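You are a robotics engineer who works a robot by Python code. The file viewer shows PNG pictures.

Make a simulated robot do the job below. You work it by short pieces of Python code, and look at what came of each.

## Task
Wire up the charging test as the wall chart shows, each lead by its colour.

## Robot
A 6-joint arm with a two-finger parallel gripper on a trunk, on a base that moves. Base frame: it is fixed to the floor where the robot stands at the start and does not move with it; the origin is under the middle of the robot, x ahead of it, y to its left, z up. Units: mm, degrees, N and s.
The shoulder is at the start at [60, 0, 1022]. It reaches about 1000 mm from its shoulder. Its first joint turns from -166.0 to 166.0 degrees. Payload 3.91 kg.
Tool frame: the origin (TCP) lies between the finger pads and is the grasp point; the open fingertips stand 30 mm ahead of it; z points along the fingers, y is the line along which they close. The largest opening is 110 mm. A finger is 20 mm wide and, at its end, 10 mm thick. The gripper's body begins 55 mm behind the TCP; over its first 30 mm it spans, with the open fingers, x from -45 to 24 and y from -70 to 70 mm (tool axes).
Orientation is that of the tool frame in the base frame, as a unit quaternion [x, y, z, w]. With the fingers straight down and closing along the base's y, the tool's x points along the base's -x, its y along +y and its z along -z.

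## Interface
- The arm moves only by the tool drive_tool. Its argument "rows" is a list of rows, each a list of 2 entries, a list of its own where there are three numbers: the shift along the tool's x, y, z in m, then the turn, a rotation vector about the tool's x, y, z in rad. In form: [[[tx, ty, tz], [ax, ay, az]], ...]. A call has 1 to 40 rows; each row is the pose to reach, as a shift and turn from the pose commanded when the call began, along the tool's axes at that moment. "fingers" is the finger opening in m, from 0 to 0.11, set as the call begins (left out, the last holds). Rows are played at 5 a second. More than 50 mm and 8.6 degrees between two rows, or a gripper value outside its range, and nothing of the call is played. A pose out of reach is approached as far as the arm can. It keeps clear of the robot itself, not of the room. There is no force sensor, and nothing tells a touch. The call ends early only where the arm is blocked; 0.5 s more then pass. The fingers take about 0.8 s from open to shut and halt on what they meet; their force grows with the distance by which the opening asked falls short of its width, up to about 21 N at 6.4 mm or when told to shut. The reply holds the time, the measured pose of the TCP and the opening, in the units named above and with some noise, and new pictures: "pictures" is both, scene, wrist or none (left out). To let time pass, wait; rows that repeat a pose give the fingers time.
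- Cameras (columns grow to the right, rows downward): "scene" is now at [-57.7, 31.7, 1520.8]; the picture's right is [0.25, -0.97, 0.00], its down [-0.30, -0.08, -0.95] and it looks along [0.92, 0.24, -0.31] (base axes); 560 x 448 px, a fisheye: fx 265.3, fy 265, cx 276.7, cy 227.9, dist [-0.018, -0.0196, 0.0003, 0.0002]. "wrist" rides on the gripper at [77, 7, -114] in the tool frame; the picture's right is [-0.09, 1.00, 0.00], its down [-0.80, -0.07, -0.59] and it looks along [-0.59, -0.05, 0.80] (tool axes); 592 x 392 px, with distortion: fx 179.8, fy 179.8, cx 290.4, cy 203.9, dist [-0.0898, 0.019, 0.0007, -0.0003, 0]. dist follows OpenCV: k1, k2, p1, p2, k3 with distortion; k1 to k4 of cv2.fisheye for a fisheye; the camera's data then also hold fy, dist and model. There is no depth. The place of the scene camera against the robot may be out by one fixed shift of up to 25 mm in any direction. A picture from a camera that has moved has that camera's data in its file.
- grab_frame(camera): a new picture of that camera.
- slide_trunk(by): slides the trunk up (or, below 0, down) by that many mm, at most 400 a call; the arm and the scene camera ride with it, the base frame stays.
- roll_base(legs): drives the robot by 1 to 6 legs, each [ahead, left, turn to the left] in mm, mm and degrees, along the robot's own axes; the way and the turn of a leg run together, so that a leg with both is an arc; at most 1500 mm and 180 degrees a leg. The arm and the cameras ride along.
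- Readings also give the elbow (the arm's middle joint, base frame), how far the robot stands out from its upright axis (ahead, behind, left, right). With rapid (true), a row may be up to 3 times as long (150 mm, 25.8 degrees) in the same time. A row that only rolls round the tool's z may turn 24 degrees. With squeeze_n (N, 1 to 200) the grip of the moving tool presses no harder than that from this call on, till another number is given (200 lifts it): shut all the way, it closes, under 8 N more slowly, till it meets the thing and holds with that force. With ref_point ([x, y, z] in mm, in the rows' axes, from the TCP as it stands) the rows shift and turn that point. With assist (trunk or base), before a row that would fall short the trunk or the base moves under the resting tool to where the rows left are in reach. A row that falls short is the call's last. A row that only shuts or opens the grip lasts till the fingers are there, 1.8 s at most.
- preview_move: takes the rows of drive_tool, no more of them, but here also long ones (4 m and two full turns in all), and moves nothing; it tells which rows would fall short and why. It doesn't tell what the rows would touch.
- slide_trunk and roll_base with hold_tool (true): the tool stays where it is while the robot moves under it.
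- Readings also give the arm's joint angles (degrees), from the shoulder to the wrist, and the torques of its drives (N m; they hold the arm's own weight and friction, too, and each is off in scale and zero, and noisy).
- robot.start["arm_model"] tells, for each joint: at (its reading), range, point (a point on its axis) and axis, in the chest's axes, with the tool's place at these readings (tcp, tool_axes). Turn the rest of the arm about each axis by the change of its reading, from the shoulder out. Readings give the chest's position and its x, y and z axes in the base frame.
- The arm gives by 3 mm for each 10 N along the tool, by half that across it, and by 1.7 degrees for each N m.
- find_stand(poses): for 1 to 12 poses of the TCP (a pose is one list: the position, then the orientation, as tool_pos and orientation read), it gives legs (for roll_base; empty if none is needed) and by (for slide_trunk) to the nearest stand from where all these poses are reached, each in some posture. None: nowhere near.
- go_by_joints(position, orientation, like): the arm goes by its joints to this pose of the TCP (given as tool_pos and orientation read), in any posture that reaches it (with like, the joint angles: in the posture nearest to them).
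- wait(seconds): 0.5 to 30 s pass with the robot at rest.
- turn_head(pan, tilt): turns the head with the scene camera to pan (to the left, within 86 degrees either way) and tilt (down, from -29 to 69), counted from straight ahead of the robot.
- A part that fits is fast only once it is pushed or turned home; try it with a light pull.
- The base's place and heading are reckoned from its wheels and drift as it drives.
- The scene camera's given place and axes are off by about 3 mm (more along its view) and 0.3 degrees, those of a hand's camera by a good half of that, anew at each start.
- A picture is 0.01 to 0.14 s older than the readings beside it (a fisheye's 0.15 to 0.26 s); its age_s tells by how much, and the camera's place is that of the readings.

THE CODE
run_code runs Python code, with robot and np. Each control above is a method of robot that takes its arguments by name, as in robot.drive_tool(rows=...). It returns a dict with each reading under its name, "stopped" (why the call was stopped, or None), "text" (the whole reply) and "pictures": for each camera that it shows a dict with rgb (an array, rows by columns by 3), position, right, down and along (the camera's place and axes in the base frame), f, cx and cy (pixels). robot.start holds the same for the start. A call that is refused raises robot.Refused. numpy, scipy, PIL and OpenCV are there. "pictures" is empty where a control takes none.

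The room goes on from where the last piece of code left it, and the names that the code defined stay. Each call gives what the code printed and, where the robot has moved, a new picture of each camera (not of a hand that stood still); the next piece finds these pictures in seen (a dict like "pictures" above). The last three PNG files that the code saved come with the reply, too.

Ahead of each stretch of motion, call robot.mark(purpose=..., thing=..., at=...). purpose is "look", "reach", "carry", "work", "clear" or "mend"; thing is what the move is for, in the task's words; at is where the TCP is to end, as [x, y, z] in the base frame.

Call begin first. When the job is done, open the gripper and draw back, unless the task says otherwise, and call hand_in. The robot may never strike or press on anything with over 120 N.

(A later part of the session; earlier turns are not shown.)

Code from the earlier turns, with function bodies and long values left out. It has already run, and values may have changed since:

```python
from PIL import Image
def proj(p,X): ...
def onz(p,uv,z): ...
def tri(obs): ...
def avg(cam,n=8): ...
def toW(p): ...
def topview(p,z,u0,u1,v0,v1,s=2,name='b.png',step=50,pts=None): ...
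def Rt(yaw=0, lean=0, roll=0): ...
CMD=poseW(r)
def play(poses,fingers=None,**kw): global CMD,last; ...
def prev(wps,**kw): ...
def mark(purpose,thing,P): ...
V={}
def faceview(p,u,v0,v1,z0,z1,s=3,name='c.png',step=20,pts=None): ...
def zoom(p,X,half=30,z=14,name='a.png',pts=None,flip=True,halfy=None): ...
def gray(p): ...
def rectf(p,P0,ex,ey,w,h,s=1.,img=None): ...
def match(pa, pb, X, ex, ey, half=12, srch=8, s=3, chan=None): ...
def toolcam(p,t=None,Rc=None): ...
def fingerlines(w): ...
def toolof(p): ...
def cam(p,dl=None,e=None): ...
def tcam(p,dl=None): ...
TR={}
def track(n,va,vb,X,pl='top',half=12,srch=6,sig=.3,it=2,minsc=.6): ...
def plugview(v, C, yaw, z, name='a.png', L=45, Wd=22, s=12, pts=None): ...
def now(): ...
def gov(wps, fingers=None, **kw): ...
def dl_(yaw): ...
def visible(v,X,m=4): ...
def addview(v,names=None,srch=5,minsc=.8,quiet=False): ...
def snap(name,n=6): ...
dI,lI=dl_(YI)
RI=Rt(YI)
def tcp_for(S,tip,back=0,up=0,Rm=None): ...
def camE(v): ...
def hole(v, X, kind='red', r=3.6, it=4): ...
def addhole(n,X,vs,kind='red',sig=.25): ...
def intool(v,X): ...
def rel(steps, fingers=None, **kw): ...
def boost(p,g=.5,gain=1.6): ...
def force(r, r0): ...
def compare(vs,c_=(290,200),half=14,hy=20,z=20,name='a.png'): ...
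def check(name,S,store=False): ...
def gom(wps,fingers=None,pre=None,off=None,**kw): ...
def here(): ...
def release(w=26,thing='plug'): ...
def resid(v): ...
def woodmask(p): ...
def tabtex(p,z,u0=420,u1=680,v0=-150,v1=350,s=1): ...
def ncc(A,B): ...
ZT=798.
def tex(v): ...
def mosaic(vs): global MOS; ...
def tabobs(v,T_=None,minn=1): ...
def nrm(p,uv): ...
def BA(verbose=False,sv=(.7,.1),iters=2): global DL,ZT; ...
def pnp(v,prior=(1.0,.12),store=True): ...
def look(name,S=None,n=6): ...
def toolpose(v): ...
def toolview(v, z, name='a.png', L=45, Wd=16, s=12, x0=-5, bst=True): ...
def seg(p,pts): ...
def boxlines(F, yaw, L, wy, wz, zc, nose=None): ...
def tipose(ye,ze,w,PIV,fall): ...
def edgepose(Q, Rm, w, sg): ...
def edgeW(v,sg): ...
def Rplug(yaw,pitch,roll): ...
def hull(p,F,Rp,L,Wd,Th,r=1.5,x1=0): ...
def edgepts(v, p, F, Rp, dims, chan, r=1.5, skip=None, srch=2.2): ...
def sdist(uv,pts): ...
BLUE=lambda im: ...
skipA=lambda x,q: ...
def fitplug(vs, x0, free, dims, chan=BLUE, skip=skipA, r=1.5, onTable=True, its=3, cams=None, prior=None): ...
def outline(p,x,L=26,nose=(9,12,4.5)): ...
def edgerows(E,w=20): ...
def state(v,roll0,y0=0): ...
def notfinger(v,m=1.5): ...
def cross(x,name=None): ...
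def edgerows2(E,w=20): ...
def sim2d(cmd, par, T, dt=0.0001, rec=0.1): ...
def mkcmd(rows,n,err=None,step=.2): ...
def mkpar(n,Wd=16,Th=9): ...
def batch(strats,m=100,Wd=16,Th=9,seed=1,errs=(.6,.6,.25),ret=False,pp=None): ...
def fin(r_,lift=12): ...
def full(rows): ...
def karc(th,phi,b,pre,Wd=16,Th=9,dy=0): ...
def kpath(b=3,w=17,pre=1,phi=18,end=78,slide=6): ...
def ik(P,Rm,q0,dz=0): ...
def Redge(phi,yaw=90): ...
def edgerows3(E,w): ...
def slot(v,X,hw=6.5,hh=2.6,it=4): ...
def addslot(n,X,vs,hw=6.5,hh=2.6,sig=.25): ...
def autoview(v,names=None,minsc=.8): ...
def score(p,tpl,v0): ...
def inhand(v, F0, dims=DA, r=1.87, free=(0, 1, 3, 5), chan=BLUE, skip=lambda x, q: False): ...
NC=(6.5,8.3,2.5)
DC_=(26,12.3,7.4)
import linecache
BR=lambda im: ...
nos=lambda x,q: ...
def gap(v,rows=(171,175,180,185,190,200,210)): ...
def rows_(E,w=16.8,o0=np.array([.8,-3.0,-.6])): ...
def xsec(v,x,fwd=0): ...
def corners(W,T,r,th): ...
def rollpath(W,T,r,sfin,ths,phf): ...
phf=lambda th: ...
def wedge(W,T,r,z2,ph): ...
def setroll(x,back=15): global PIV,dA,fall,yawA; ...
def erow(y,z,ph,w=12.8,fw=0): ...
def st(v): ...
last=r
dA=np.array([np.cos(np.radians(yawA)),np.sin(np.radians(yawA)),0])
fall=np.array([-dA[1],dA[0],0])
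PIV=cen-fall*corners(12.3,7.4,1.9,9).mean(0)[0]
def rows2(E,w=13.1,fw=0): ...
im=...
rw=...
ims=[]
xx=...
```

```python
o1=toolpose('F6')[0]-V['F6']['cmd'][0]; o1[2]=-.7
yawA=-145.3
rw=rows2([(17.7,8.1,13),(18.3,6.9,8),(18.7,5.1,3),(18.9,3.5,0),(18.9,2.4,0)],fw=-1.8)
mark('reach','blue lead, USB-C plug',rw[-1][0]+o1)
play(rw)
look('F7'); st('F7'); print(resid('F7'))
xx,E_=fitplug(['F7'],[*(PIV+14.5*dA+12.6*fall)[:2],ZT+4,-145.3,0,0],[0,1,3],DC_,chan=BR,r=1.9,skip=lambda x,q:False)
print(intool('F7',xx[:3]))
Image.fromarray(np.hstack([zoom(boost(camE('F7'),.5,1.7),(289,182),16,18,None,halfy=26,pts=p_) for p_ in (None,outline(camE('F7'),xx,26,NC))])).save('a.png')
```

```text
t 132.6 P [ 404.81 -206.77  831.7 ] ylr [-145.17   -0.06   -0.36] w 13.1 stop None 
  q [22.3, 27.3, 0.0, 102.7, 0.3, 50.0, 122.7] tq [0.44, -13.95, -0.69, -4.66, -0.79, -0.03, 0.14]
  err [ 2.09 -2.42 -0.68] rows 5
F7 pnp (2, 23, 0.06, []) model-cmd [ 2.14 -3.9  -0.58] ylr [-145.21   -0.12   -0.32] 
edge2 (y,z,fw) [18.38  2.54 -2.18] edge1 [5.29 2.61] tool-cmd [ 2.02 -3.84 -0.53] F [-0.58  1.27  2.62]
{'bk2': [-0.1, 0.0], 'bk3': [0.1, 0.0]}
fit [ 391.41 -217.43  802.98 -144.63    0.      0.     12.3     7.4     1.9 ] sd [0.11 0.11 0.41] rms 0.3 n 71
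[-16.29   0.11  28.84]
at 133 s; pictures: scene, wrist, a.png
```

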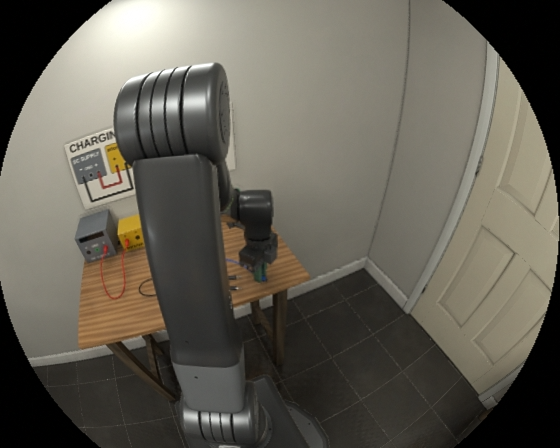

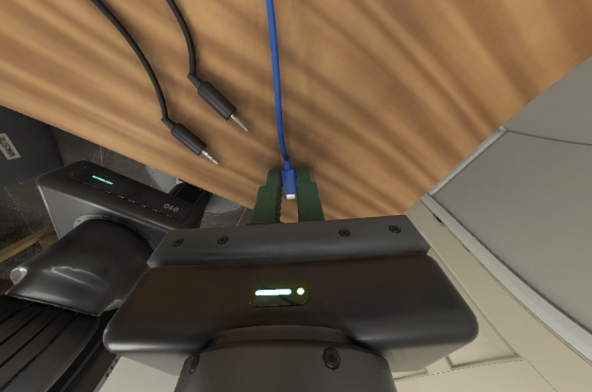

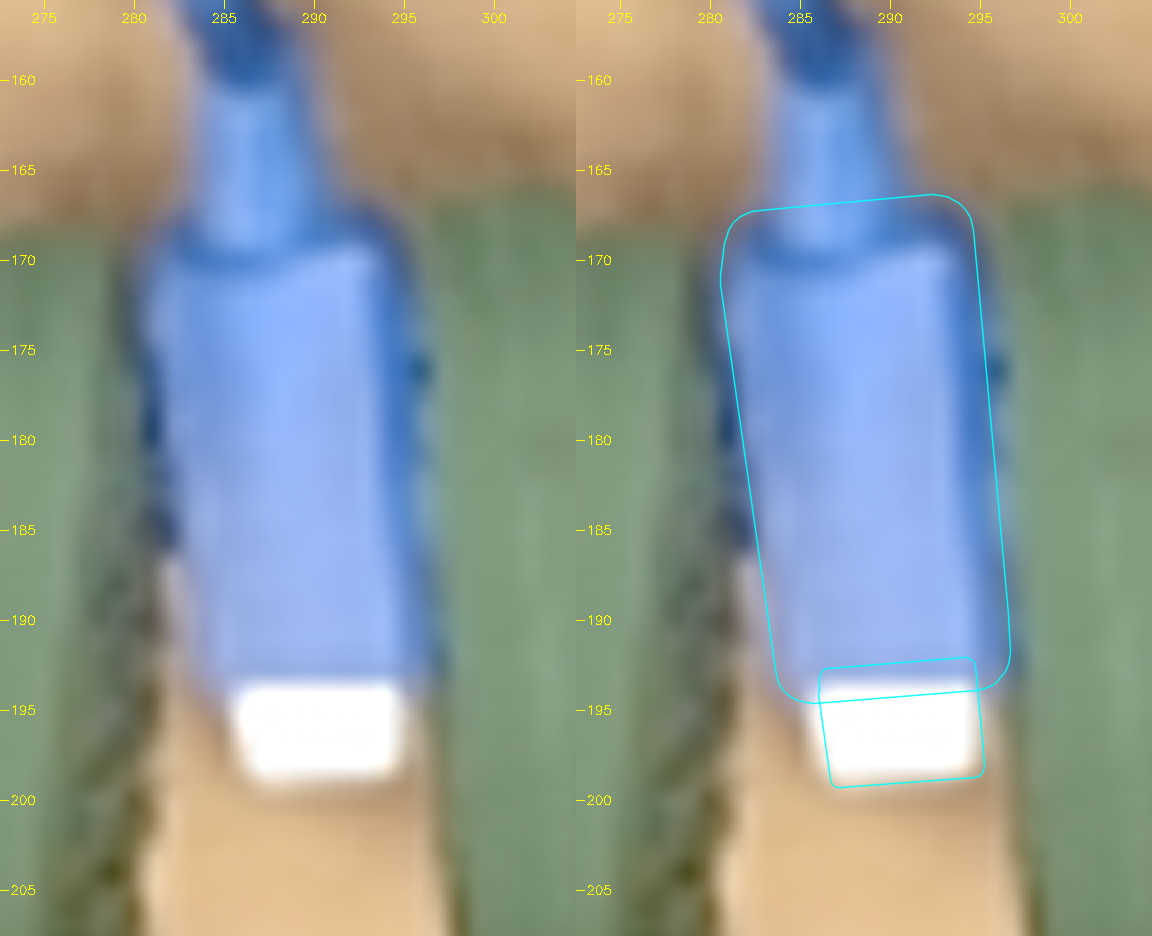

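```python
play([CMD],fingers=0)
look('F8'); st('F8')
xx,E_=fitplug(['F8'],xx[:6],[0,1,3],DC_,chan=BR,r=1.9,skip=lambda x,q:False)
FT=intool('F8',xx[:3]); print(FT)
xh=inhand('F8',FT,DC_,1.9,chan=BR)
Image.fromarray(np.hstack([zoom(boost(camE('F8'),.7,1.2),(289,184),14,16,None,halfy=24,pts=p_) for p_ in (None,outline(camE('F8'),xx,26,NC))]+[zoom(boost(camE('C2'),.7,1.2),(289,184),14,16,None,halfy=24)])).save('a.png')
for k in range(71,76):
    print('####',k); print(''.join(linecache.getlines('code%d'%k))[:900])
```

```text
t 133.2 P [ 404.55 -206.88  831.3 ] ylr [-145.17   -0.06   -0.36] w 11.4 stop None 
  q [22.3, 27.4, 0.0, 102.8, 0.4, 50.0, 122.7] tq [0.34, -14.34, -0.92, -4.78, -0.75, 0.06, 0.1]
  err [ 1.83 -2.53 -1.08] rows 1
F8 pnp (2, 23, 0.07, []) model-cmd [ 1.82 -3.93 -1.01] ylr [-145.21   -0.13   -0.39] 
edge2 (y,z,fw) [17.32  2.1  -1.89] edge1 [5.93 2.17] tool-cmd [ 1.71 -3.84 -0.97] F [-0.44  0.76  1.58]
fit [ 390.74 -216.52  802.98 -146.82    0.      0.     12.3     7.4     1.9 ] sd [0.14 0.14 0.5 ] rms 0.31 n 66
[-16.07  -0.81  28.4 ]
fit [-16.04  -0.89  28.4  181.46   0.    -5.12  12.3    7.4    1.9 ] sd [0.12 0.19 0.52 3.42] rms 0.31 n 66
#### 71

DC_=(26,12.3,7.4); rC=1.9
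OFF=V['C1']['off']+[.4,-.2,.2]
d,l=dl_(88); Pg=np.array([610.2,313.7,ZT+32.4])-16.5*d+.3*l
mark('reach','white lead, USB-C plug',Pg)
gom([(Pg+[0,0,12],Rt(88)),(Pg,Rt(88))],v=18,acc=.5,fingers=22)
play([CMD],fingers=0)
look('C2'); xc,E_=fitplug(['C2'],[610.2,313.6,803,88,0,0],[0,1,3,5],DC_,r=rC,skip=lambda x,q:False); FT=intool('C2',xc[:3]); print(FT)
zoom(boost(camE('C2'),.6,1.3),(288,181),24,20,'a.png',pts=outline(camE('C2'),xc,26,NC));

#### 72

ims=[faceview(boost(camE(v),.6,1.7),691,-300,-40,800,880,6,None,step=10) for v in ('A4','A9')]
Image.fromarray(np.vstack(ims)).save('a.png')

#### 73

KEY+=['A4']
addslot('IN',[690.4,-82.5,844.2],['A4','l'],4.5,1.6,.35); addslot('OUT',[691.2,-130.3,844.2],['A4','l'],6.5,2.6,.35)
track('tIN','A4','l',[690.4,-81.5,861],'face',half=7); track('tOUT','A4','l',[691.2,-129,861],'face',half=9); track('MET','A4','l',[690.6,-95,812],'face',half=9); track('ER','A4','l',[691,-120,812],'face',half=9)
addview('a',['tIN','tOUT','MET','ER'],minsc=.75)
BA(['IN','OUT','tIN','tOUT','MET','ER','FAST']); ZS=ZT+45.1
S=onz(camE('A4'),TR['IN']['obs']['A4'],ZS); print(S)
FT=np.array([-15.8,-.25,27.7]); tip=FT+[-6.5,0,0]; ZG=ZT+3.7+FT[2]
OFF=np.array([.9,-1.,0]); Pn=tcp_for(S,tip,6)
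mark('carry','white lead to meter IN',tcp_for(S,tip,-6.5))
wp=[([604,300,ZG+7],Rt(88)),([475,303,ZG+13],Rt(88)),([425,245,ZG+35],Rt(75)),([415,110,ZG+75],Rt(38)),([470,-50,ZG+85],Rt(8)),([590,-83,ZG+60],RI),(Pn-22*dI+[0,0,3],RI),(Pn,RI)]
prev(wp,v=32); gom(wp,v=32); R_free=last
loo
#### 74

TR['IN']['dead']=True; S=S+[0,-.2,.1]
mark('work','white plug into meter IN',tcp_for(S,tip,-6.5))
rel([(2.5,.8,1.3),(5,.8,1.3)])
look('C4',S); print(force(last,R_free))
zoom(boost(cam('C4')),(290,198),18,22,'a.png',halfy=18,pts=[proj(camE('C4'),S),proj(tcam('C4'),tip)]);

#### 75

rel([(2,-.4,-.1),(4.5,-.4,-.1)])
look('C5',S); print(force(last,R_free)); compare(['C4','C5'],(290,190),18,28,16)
at 133 s; pictures: scene, wrist, a.png
```

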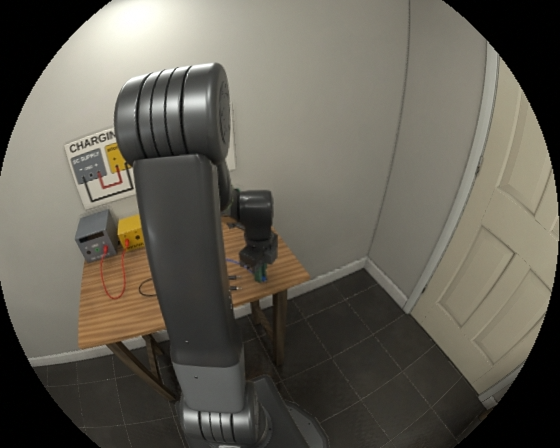

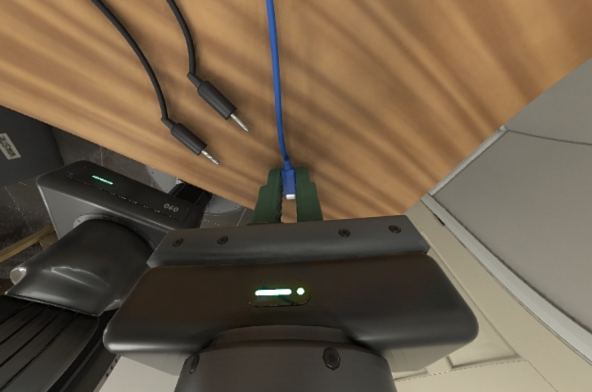

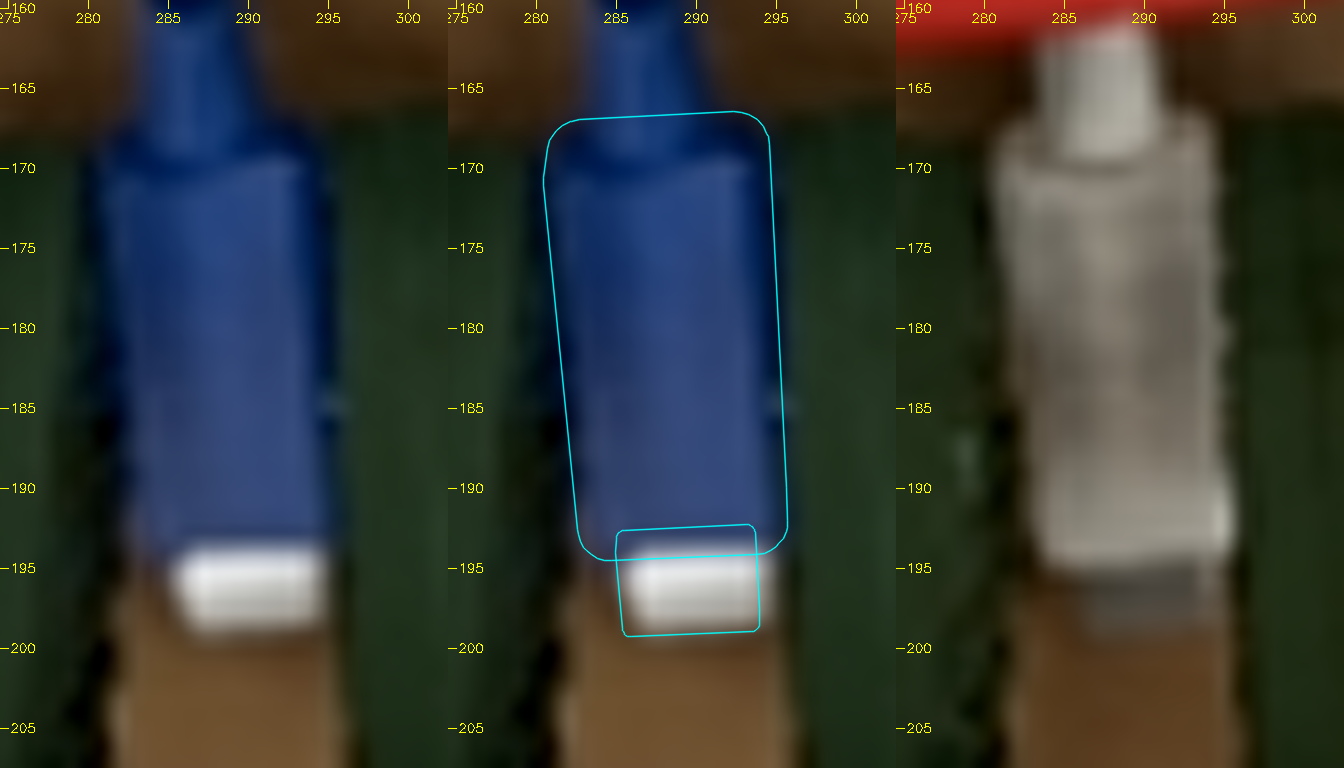

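```python
FT=np.array([-16.0,-.25,28.2]); tip=FT+[-6.5,0,0]
ZS=ZT+45.1
for v in ('C5','C8','E2','E3','E5','E7','E1'): pnp(v)
vs=['C5','C8','E2','E3','E5','E7']
addslot('PH',[693.4,-253.5,844.3],vs,4.5,1.6,.3)
X,res=tri([(camE(v),TR['PH']['obs'][v]) for v in vs]); print(X,np.round(res,2))
for v in vs: print(v,onz(camE(v),TR['PH']['obs'][v],ZS))
ims=[faceview(boost(camE(v),.6,1.7),693,-300,-200,810,870,6,None,step=10) for v in ('C8','E2','E7','F0')]
Image.fromarray(np.vstack([np.hstack(ims[:2]),np.hstack(ims[2:])])).save('a.png')
ims=[topview(boost(camE(v),.6,1.7),853,670,850,-310,-190,4,'b.png',step=10) for v in ('C8','E7','F0')]
Image.fromarray(np.hstack(ims)).save('b.png')
for n in ('OUT','IN','FAST','B+','S+','S-'): print(n,TR[n]['X'])
```

```text
[ 693.45 -254.23  842.81] [[ 0.3  0.1]
 [-0.3  0.1]
 [-0.1 -0.1]
 [-0.2  0. ]
 [-0.  -0. ]
 [ 0.3 -0. ]]
C5 [ 692.2  -252.55  844.38]
C8 [ 692.36 -251.83  844.38]
E2 [ 692.45 -252.82  844.38]
E3 [ 692.3  -252.63  844.38]
E5 [ 692.45 -252.82  844.38]
E7 [ 692.43 -253.15  844.38]
OUT [ 690.58 -130.52  844.44]
IN [690.4  -82.86 843.75]
FAST [688.69   1.78 844.49]
B+ [686.59 164.06 844.37]
S+ [685.91 248.21 843.76]
S- [684.21 320.49 844.52]
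at 133 s; pictures: a.png, b.png
```

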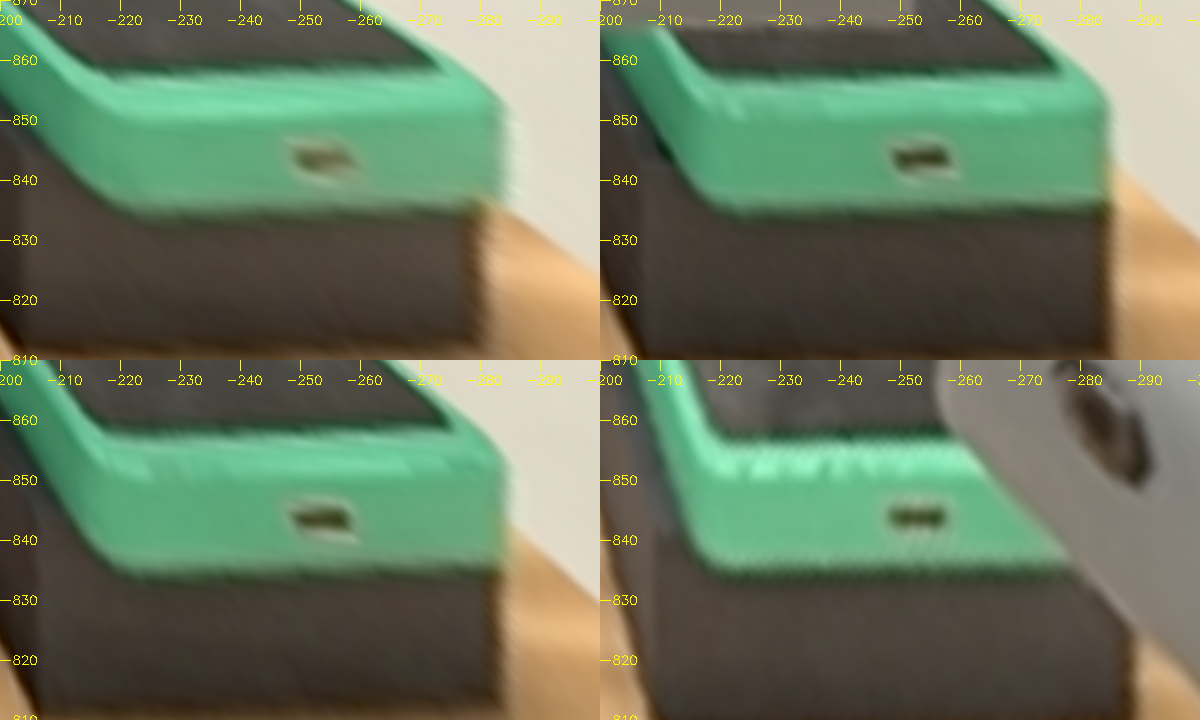

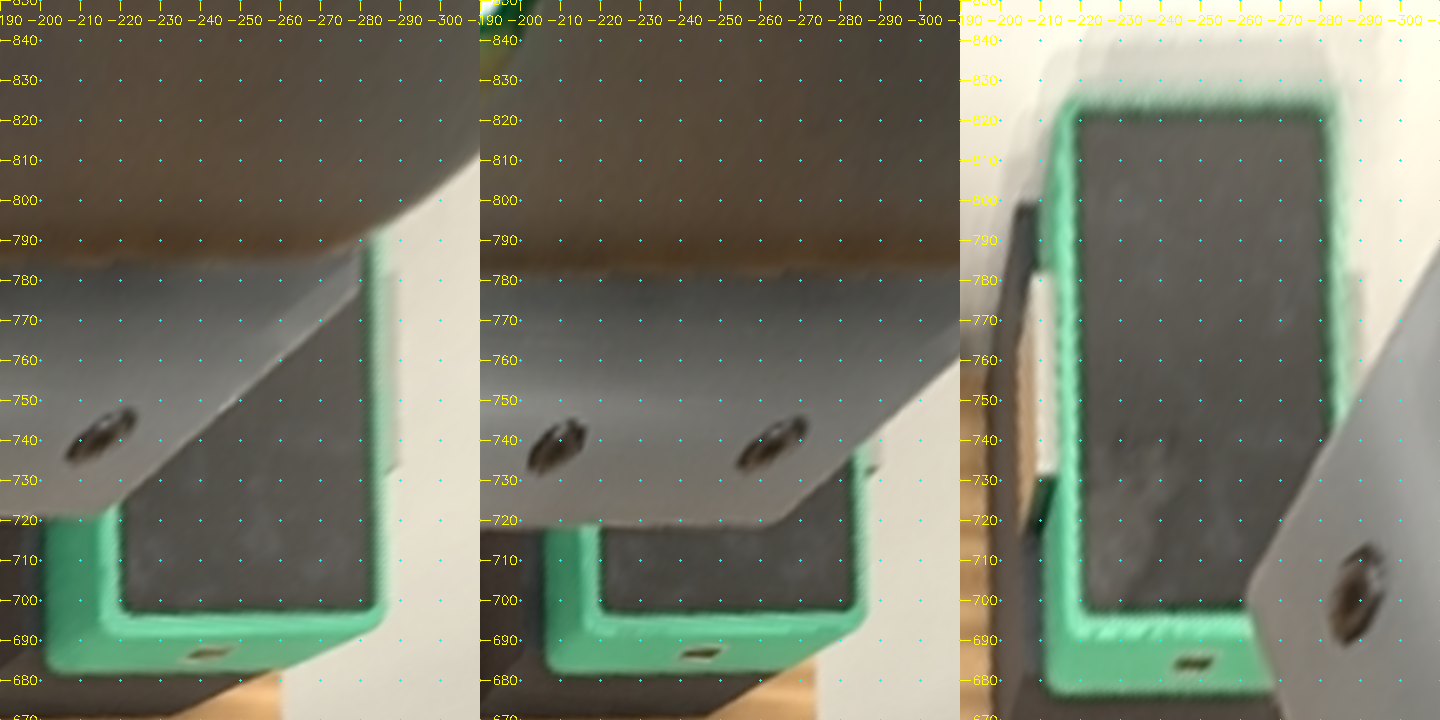

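```python
S=np.array([692.4,-252.6,844.35]); TR['PH']['X']=S.copy()
OFF=np.array([1.2,-3.0,-.6]); Pn=tcp_for(S,tip,6)
mark('carry','blue lead to PHONE',tcp_for(S,tip,-6.5))
P0=here()
wp=[(P0+[2,-2,18],Rt(-145)),([425,-255,880],Rt(-105)),([490,-280,900],Rt(-55)),([580,-262,892],Rt(-8)),(Pn-22*dI+[0,0,3],RI),(Pn,RI)]
prev(wp,v=32); gom(wp,v=32); R_free=last
look('G1',S); print(resid('G1'))
zoom(boost(cam('G1')),(290,192),22,18,'a.png',halfy=27,pts=[proj(camE('G1'),S),proj(tcam('G1'),tip),proj(tcam('G1'),tip+[-6,0,0])]+outline(tcam('G1'),[*FT,180,0,0,12.3,7.4,1.9],26,NC));
topview(toW(avg('scene',4)),795,330,760,-380,60,2.3,'b.png');
```

```text
every row is in reach
t 139.1 P [ 665.11 -252.03  872.5 ] ylr [ 0.66 -0.11  0.02] w 11.4 stop None 
  q [17.2, 52.2, 0.0, 50.4, 0.0, 77.5, -17.8] tq [0.59, -24.93, -0.98, -7.44, -0.92, 0.07, 0.1]
  err [ 2.41 -2.23 -0.65] rows 25
G1 pnp (2, 23, 0.09, []) model-cmd [ 1.94 -2.83 -0.49] ylr [ 0.59 -0.27  0.07] ('socket in tool', array([-28.05,  -0.1 ,  28.09]))
{'tIN': [-0.0, -0.0], 'tOUT': [0.0, 0.1]}
at 139 s; pictures: scene, wrist, a.png, b.png
```

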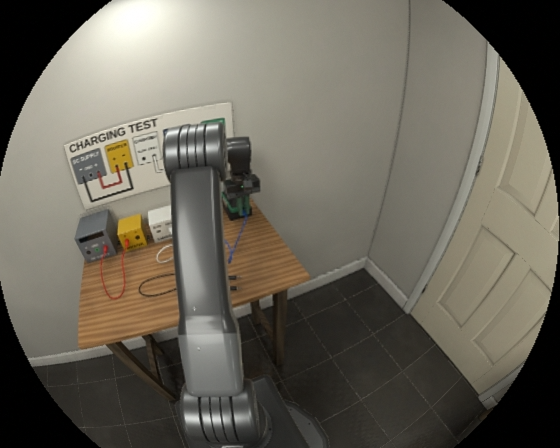

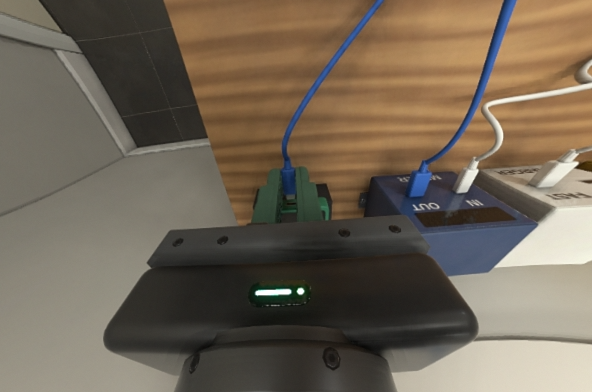

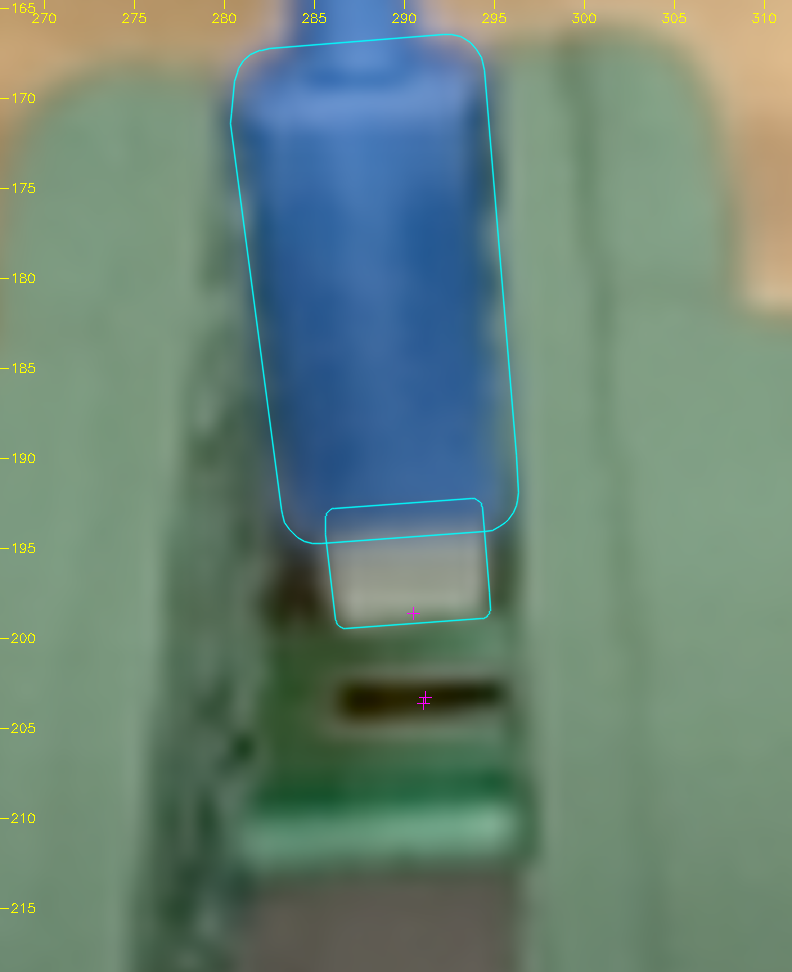

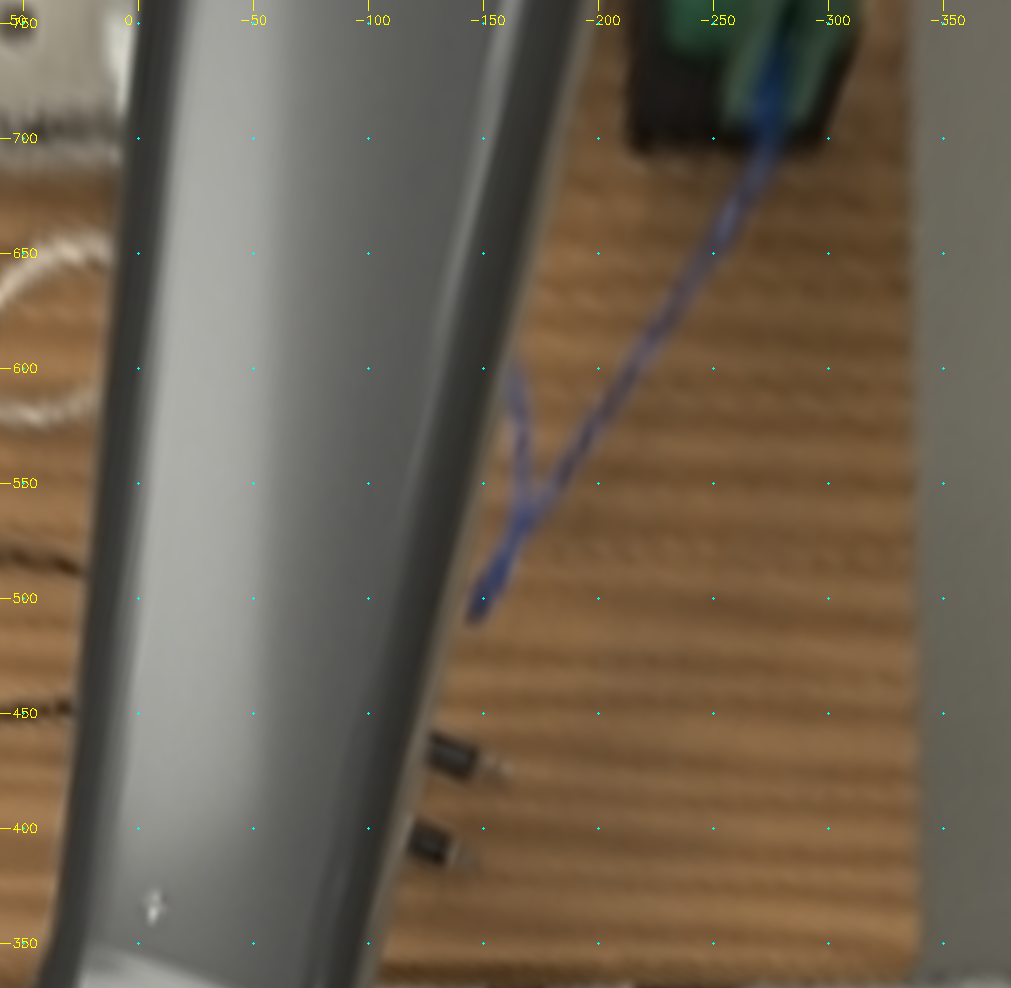

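```python
TR['PH']['dead']=True
mark('work','blue plug into PHONE',tcp_for(S,tip,-6.5))
rel([(2.5,0,.15),(5,0,.15),(7.2,0,.15)])
look('G2',S); print(force(last,R_free)); compare(['G1','G2'],(290,192),18,26,16)
```

```text
t 140.0 P [ 671.72 -252.25  873.1 ] ylr [ 0.55 -0.31  0.18] w 11.3 stop None 
  q [17.1, 53.1, 0.0, 48.6, 0.0, 78.5, -17.6] tq [-1.1, -25.01, -1.04, -8.54, -0.7, -0.29, 0.09]
  err [ 1.82 -2.57 -0.2 ] rows 3
  cam-tool [ 1.09 -3.87 -0.17] [ 0.66 -0.35  0.02]
G2 pnp (2, 23, 0.08, []) model-cmd [ 0.95 -4.16 -0.45] ylr [ 0.53 -0.37  0.06] ('socket in tool', array([-21.79,   1.11,  28.34]))
[-2.07 -1.3  -1.04]
at 140 s; pictures: scene, wrist, a.png
```

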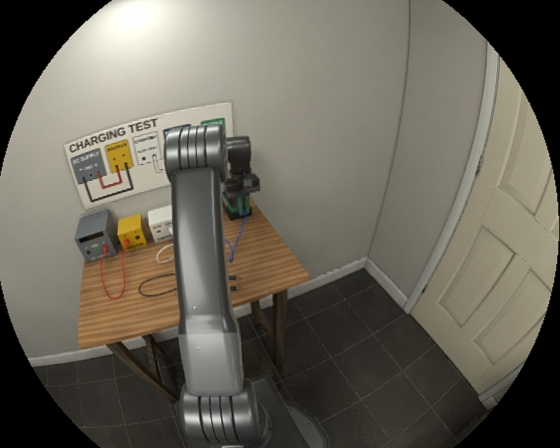

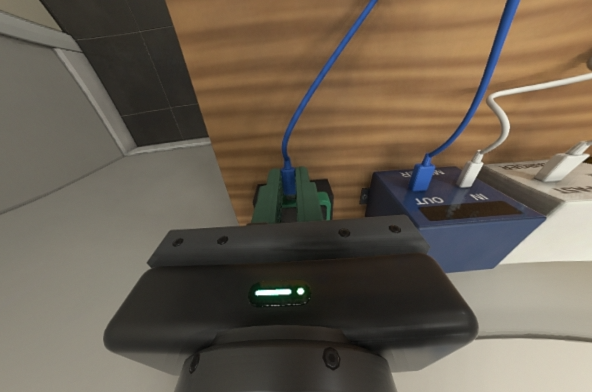

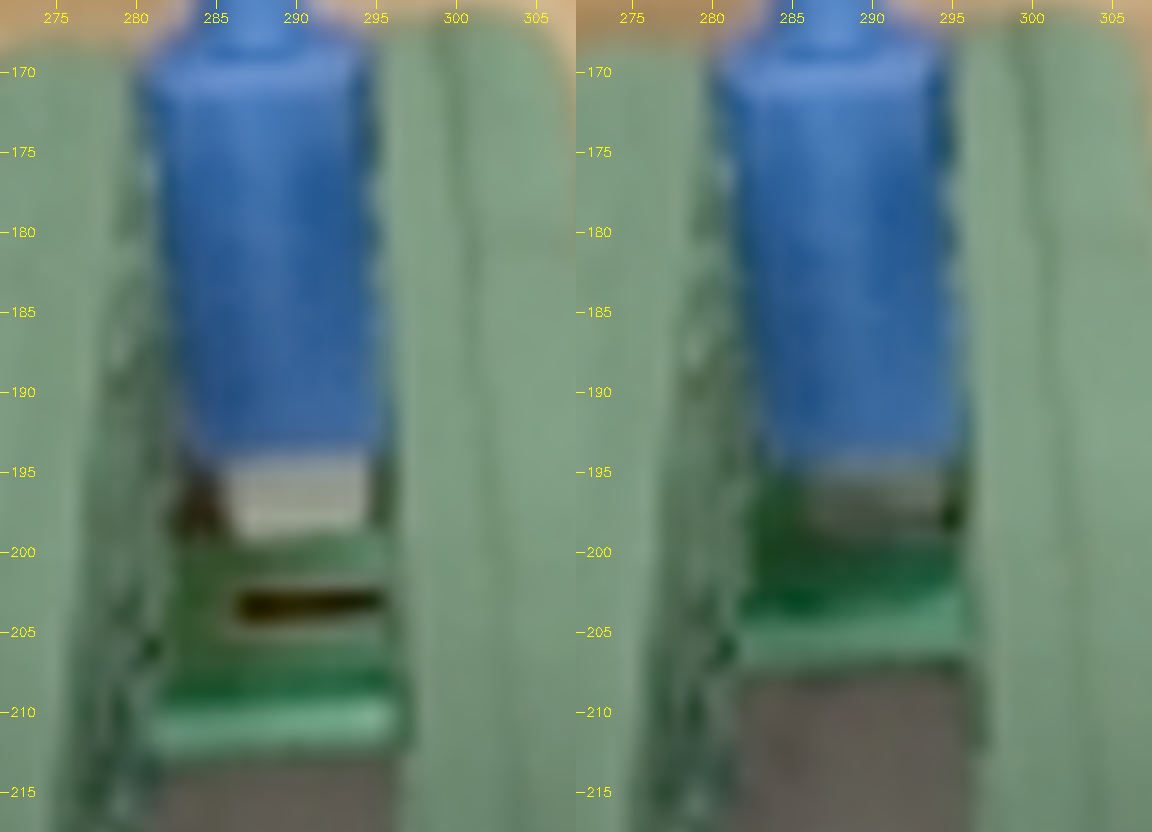

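```python
rel([(-.6,1.1,0),(.4,1.2,0),(2.2,1.2,0)])
look('G3',S); print(force(last,R_free)); compare(['G2','G3'],(290,192),18,26,16)
```

```text
t 140.8 P [ 672.76 -251.82  872.2 ] ylr [ 0.54 -0.34  0.07] w 11.3 stop None 
  q [17.0, 53.4, 0.0, 48.2, -0.1, 78.8, -17.5] tq [-2.4, -23.64, -0.96, -8.71, -0.26, -1.02, 0.13]
  err [ 0.68 -3.37 -1.1 ] rows 3
  cam-tool [-0.17 -4.16 -1.09] [ 0.6  -0.28  0.1 ]
G3 pnp (2, 23, 0.07, []) model-cmd [-0.3  -4.87 -0.43] ylr [ 0.52 -0.34  0.09] ('socket in tool', array([-20.93,   0.61,  28.34]))
[-5.7  -1.83  1.45]
at 141 s; pictures: scene, wrist, a.png
```

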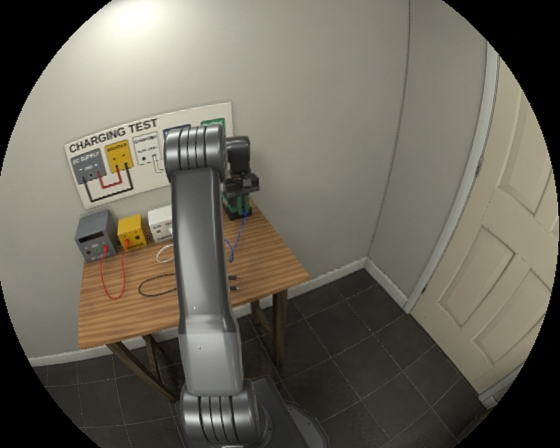

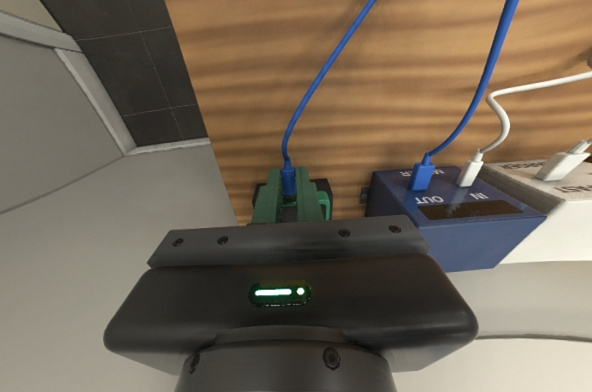

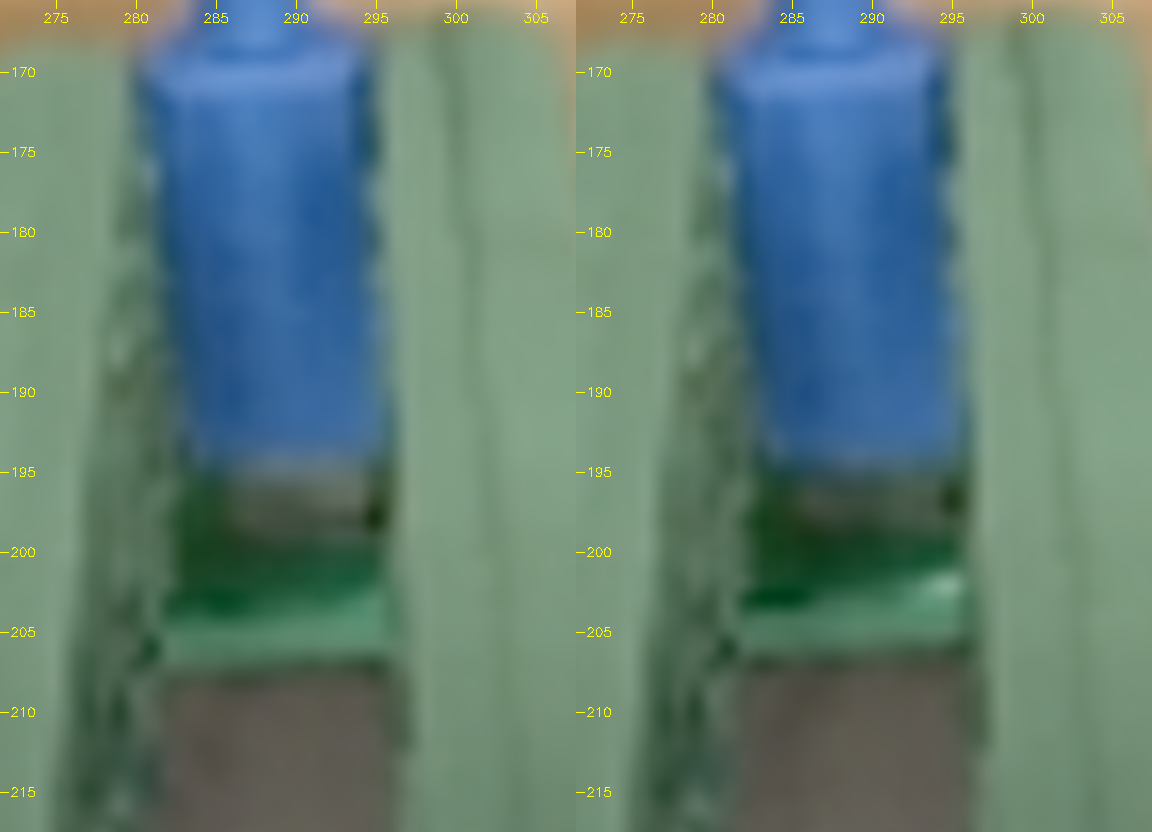

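```python
rel([(1,.5,0),(3,.5,0)])
look('G4',S); print(force(last,R_free)); compare(['G3','G4'],(290,192),18,26,16)
```

```text
t 141.5 P [ 675.05 -251.24  871.9 ] ylr [ 0.55 -0.67  0.14] w 11.3 stop None 
  q [16.9, 53.7, 0.0, 47.5, -0.2, 79.3, -17.3] tq [-3.33, -23.4, -0.83, -9.21, 0.03, -1.67, 0.1]
  err [-0.02 -3.34 -1.4 ] rows 2
  cam-tool [-0.26 -2.9  -0.17] [ 0.55 -0.55  0.24]
G4 pnp (2, 23, 0.1, []) model-cmd [-1.06 -4.39 -0.39] ylr [ 0.49 -0.67  0.09] ('socket in tool', array([-18.96,  -0.12,  28.21]))
[-8.72 -2.12  2.37]
at 142 s; pictures: scene, wrist, a.png
```

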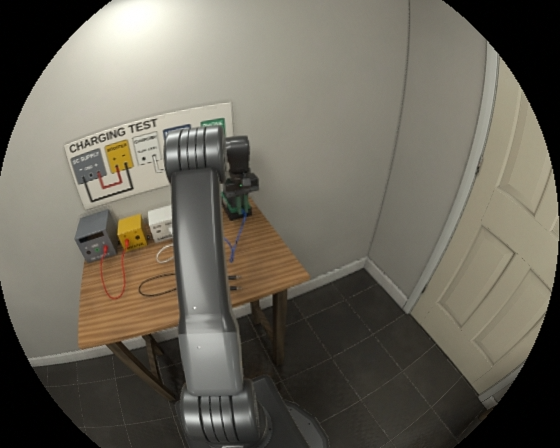

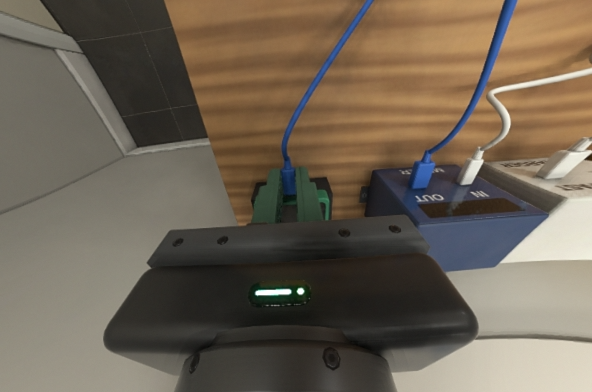

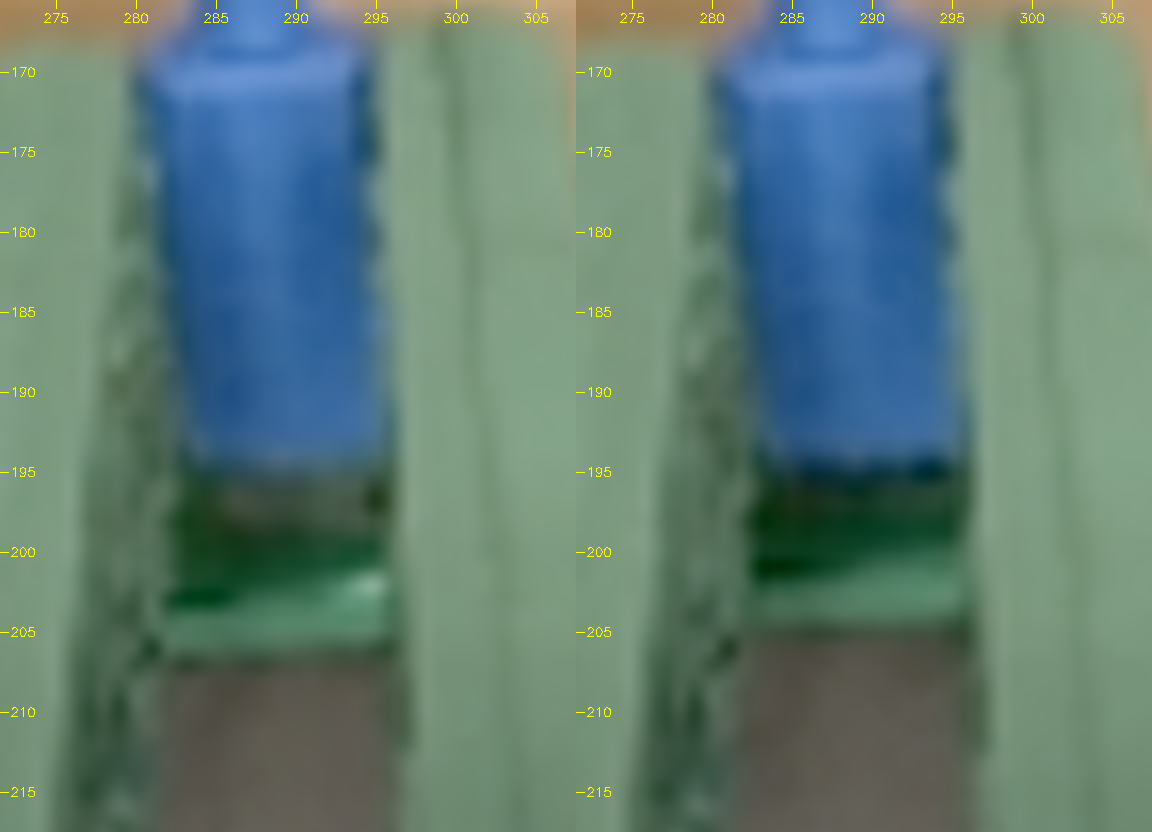

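```python
rel([(2,-.1,0),(4.4,-.1,0)])
look('G5',S); print(force(last,R_free)); compare(['G4','G5'],(290,192),18,26,16)
```

```text
t 142.2 P [ 677.55 -251.73  871.7 ] ylr [ 0.66 -0.92  0.07] w 11.3 stop None 
  q [16.8, 54.4, 0.0, 46.3, -0.2, 80.2, -17.3] tq [-4.12, -23.63, -0.9, -10.76, 0.05, -2.43, 0.17]
  err [-1.92 -3.8  -1.6 ] rows 2
  cam-tool [-2.57 -2.19 -0.95] [ 0.66 -0.86  0.14]
G5 pnp (2, 23, 0.05, []) model-cmd [-2.19 -4.35 -0.29] ylr [ 0.57 -0.89  0.08] ('socket in tool', array([-15.63,  -0.29,  28.36]))
[-12.06  -1.77   1.66]
at 142 s; pictures: scene, wrist, a.png
```

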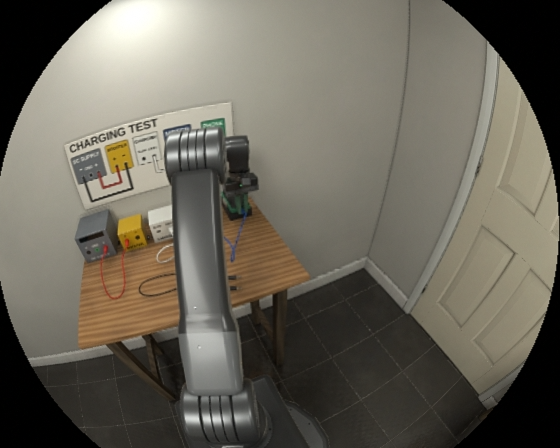

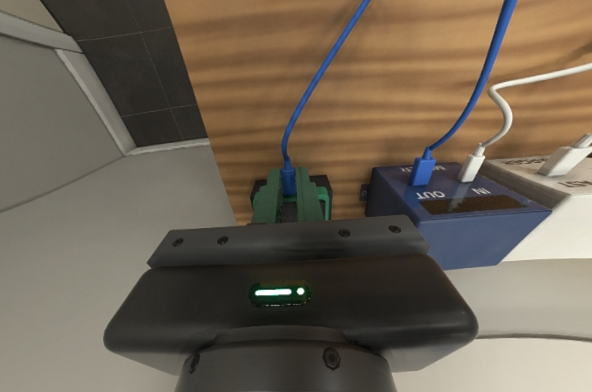

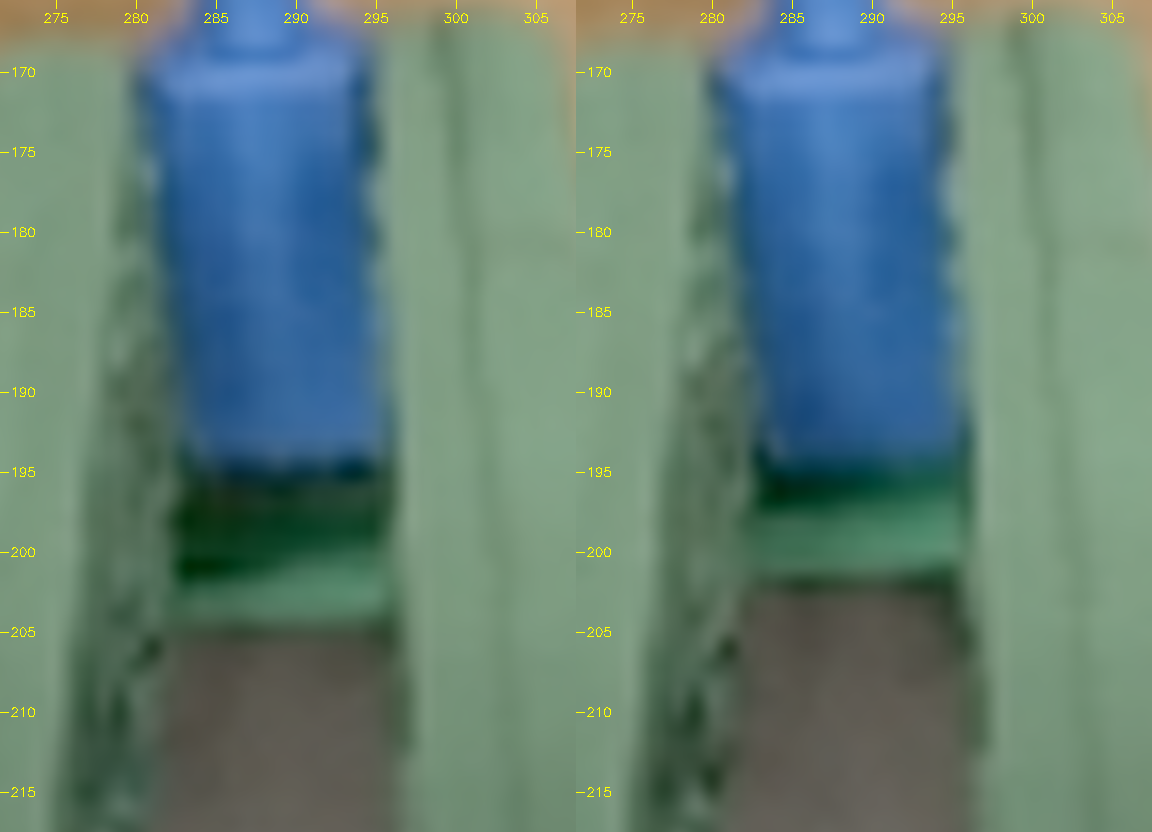

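```python
rel([(.8,0,0)]); look('G6',S); print(force(last,R_free))
rel([(-3.5,-.3,0),(-6.5,-.5,0)]); look('G7',S); print(force(last,R_free))
compare(['G5','G6','G7'],(290,192),14,26,12)
p=toW(avg('scene',10)); topview(p,797,330,720,-330,370,1.8,'b.png'); zoom(p,(200,265),75,7,'c.png',halfy=55);
```

```text
t 142.5 P [ 677.65 -251.77  871.7 ] ylr [ 0.66 -0.9   0.18] w 11.3 stop None 
  q [16.8, 54.4, 0.0, 46.3, -0.2, 80.2, -17.3] tq [-4.01, -23.61, -0.81, -11.01, 0.12, -2.55, 0.14]
  err [-2.63 -3.85 -1.6 ] rows 1
  cam-tool [-3.3  -2.19 -0.9 ] [ 0.65 -0.89  0.12]
G6 pnp (2, 23, 0.06, []) model-cmd [-2.98 -4.36 -0.3 ] ylr [ 0.55 -0.91  0.07] ('socket in tool', array([-15.64,  -0.26,  28.39]))
[-12.6   -1.66   1.81]
t 143.1 P [ 677.24 -251.71  871.4 ] ylr [ 0.77 -0.14 -0.09] w 11.3 stop None 
  q [16.9, 53.7, 0.0, 47.4, -0.1, 78.8, -17.4] tq [-0.37, -23.39, -0.8, -6.28, -0.35, 0.15, 0.06]
  err [ 3.46 -3.18 -1.9 ] rows 2
  cam-tool [ 3.18 -3.13 -0.88] [ 0.7  -0.07 -0.11]
G7 pnp (2, 22, 0.07, []) model-cmd [ 3.11 -3.93 -0.29] ylr [ 0.58 -0.13 -0.1 ] ('socket in tool', array([-15.72,  -0.14,  28.54]))
[-0.3  -1.61  2.74]
at 143 s; pictures: scene, wrist, a.png, b.png, c.png
```

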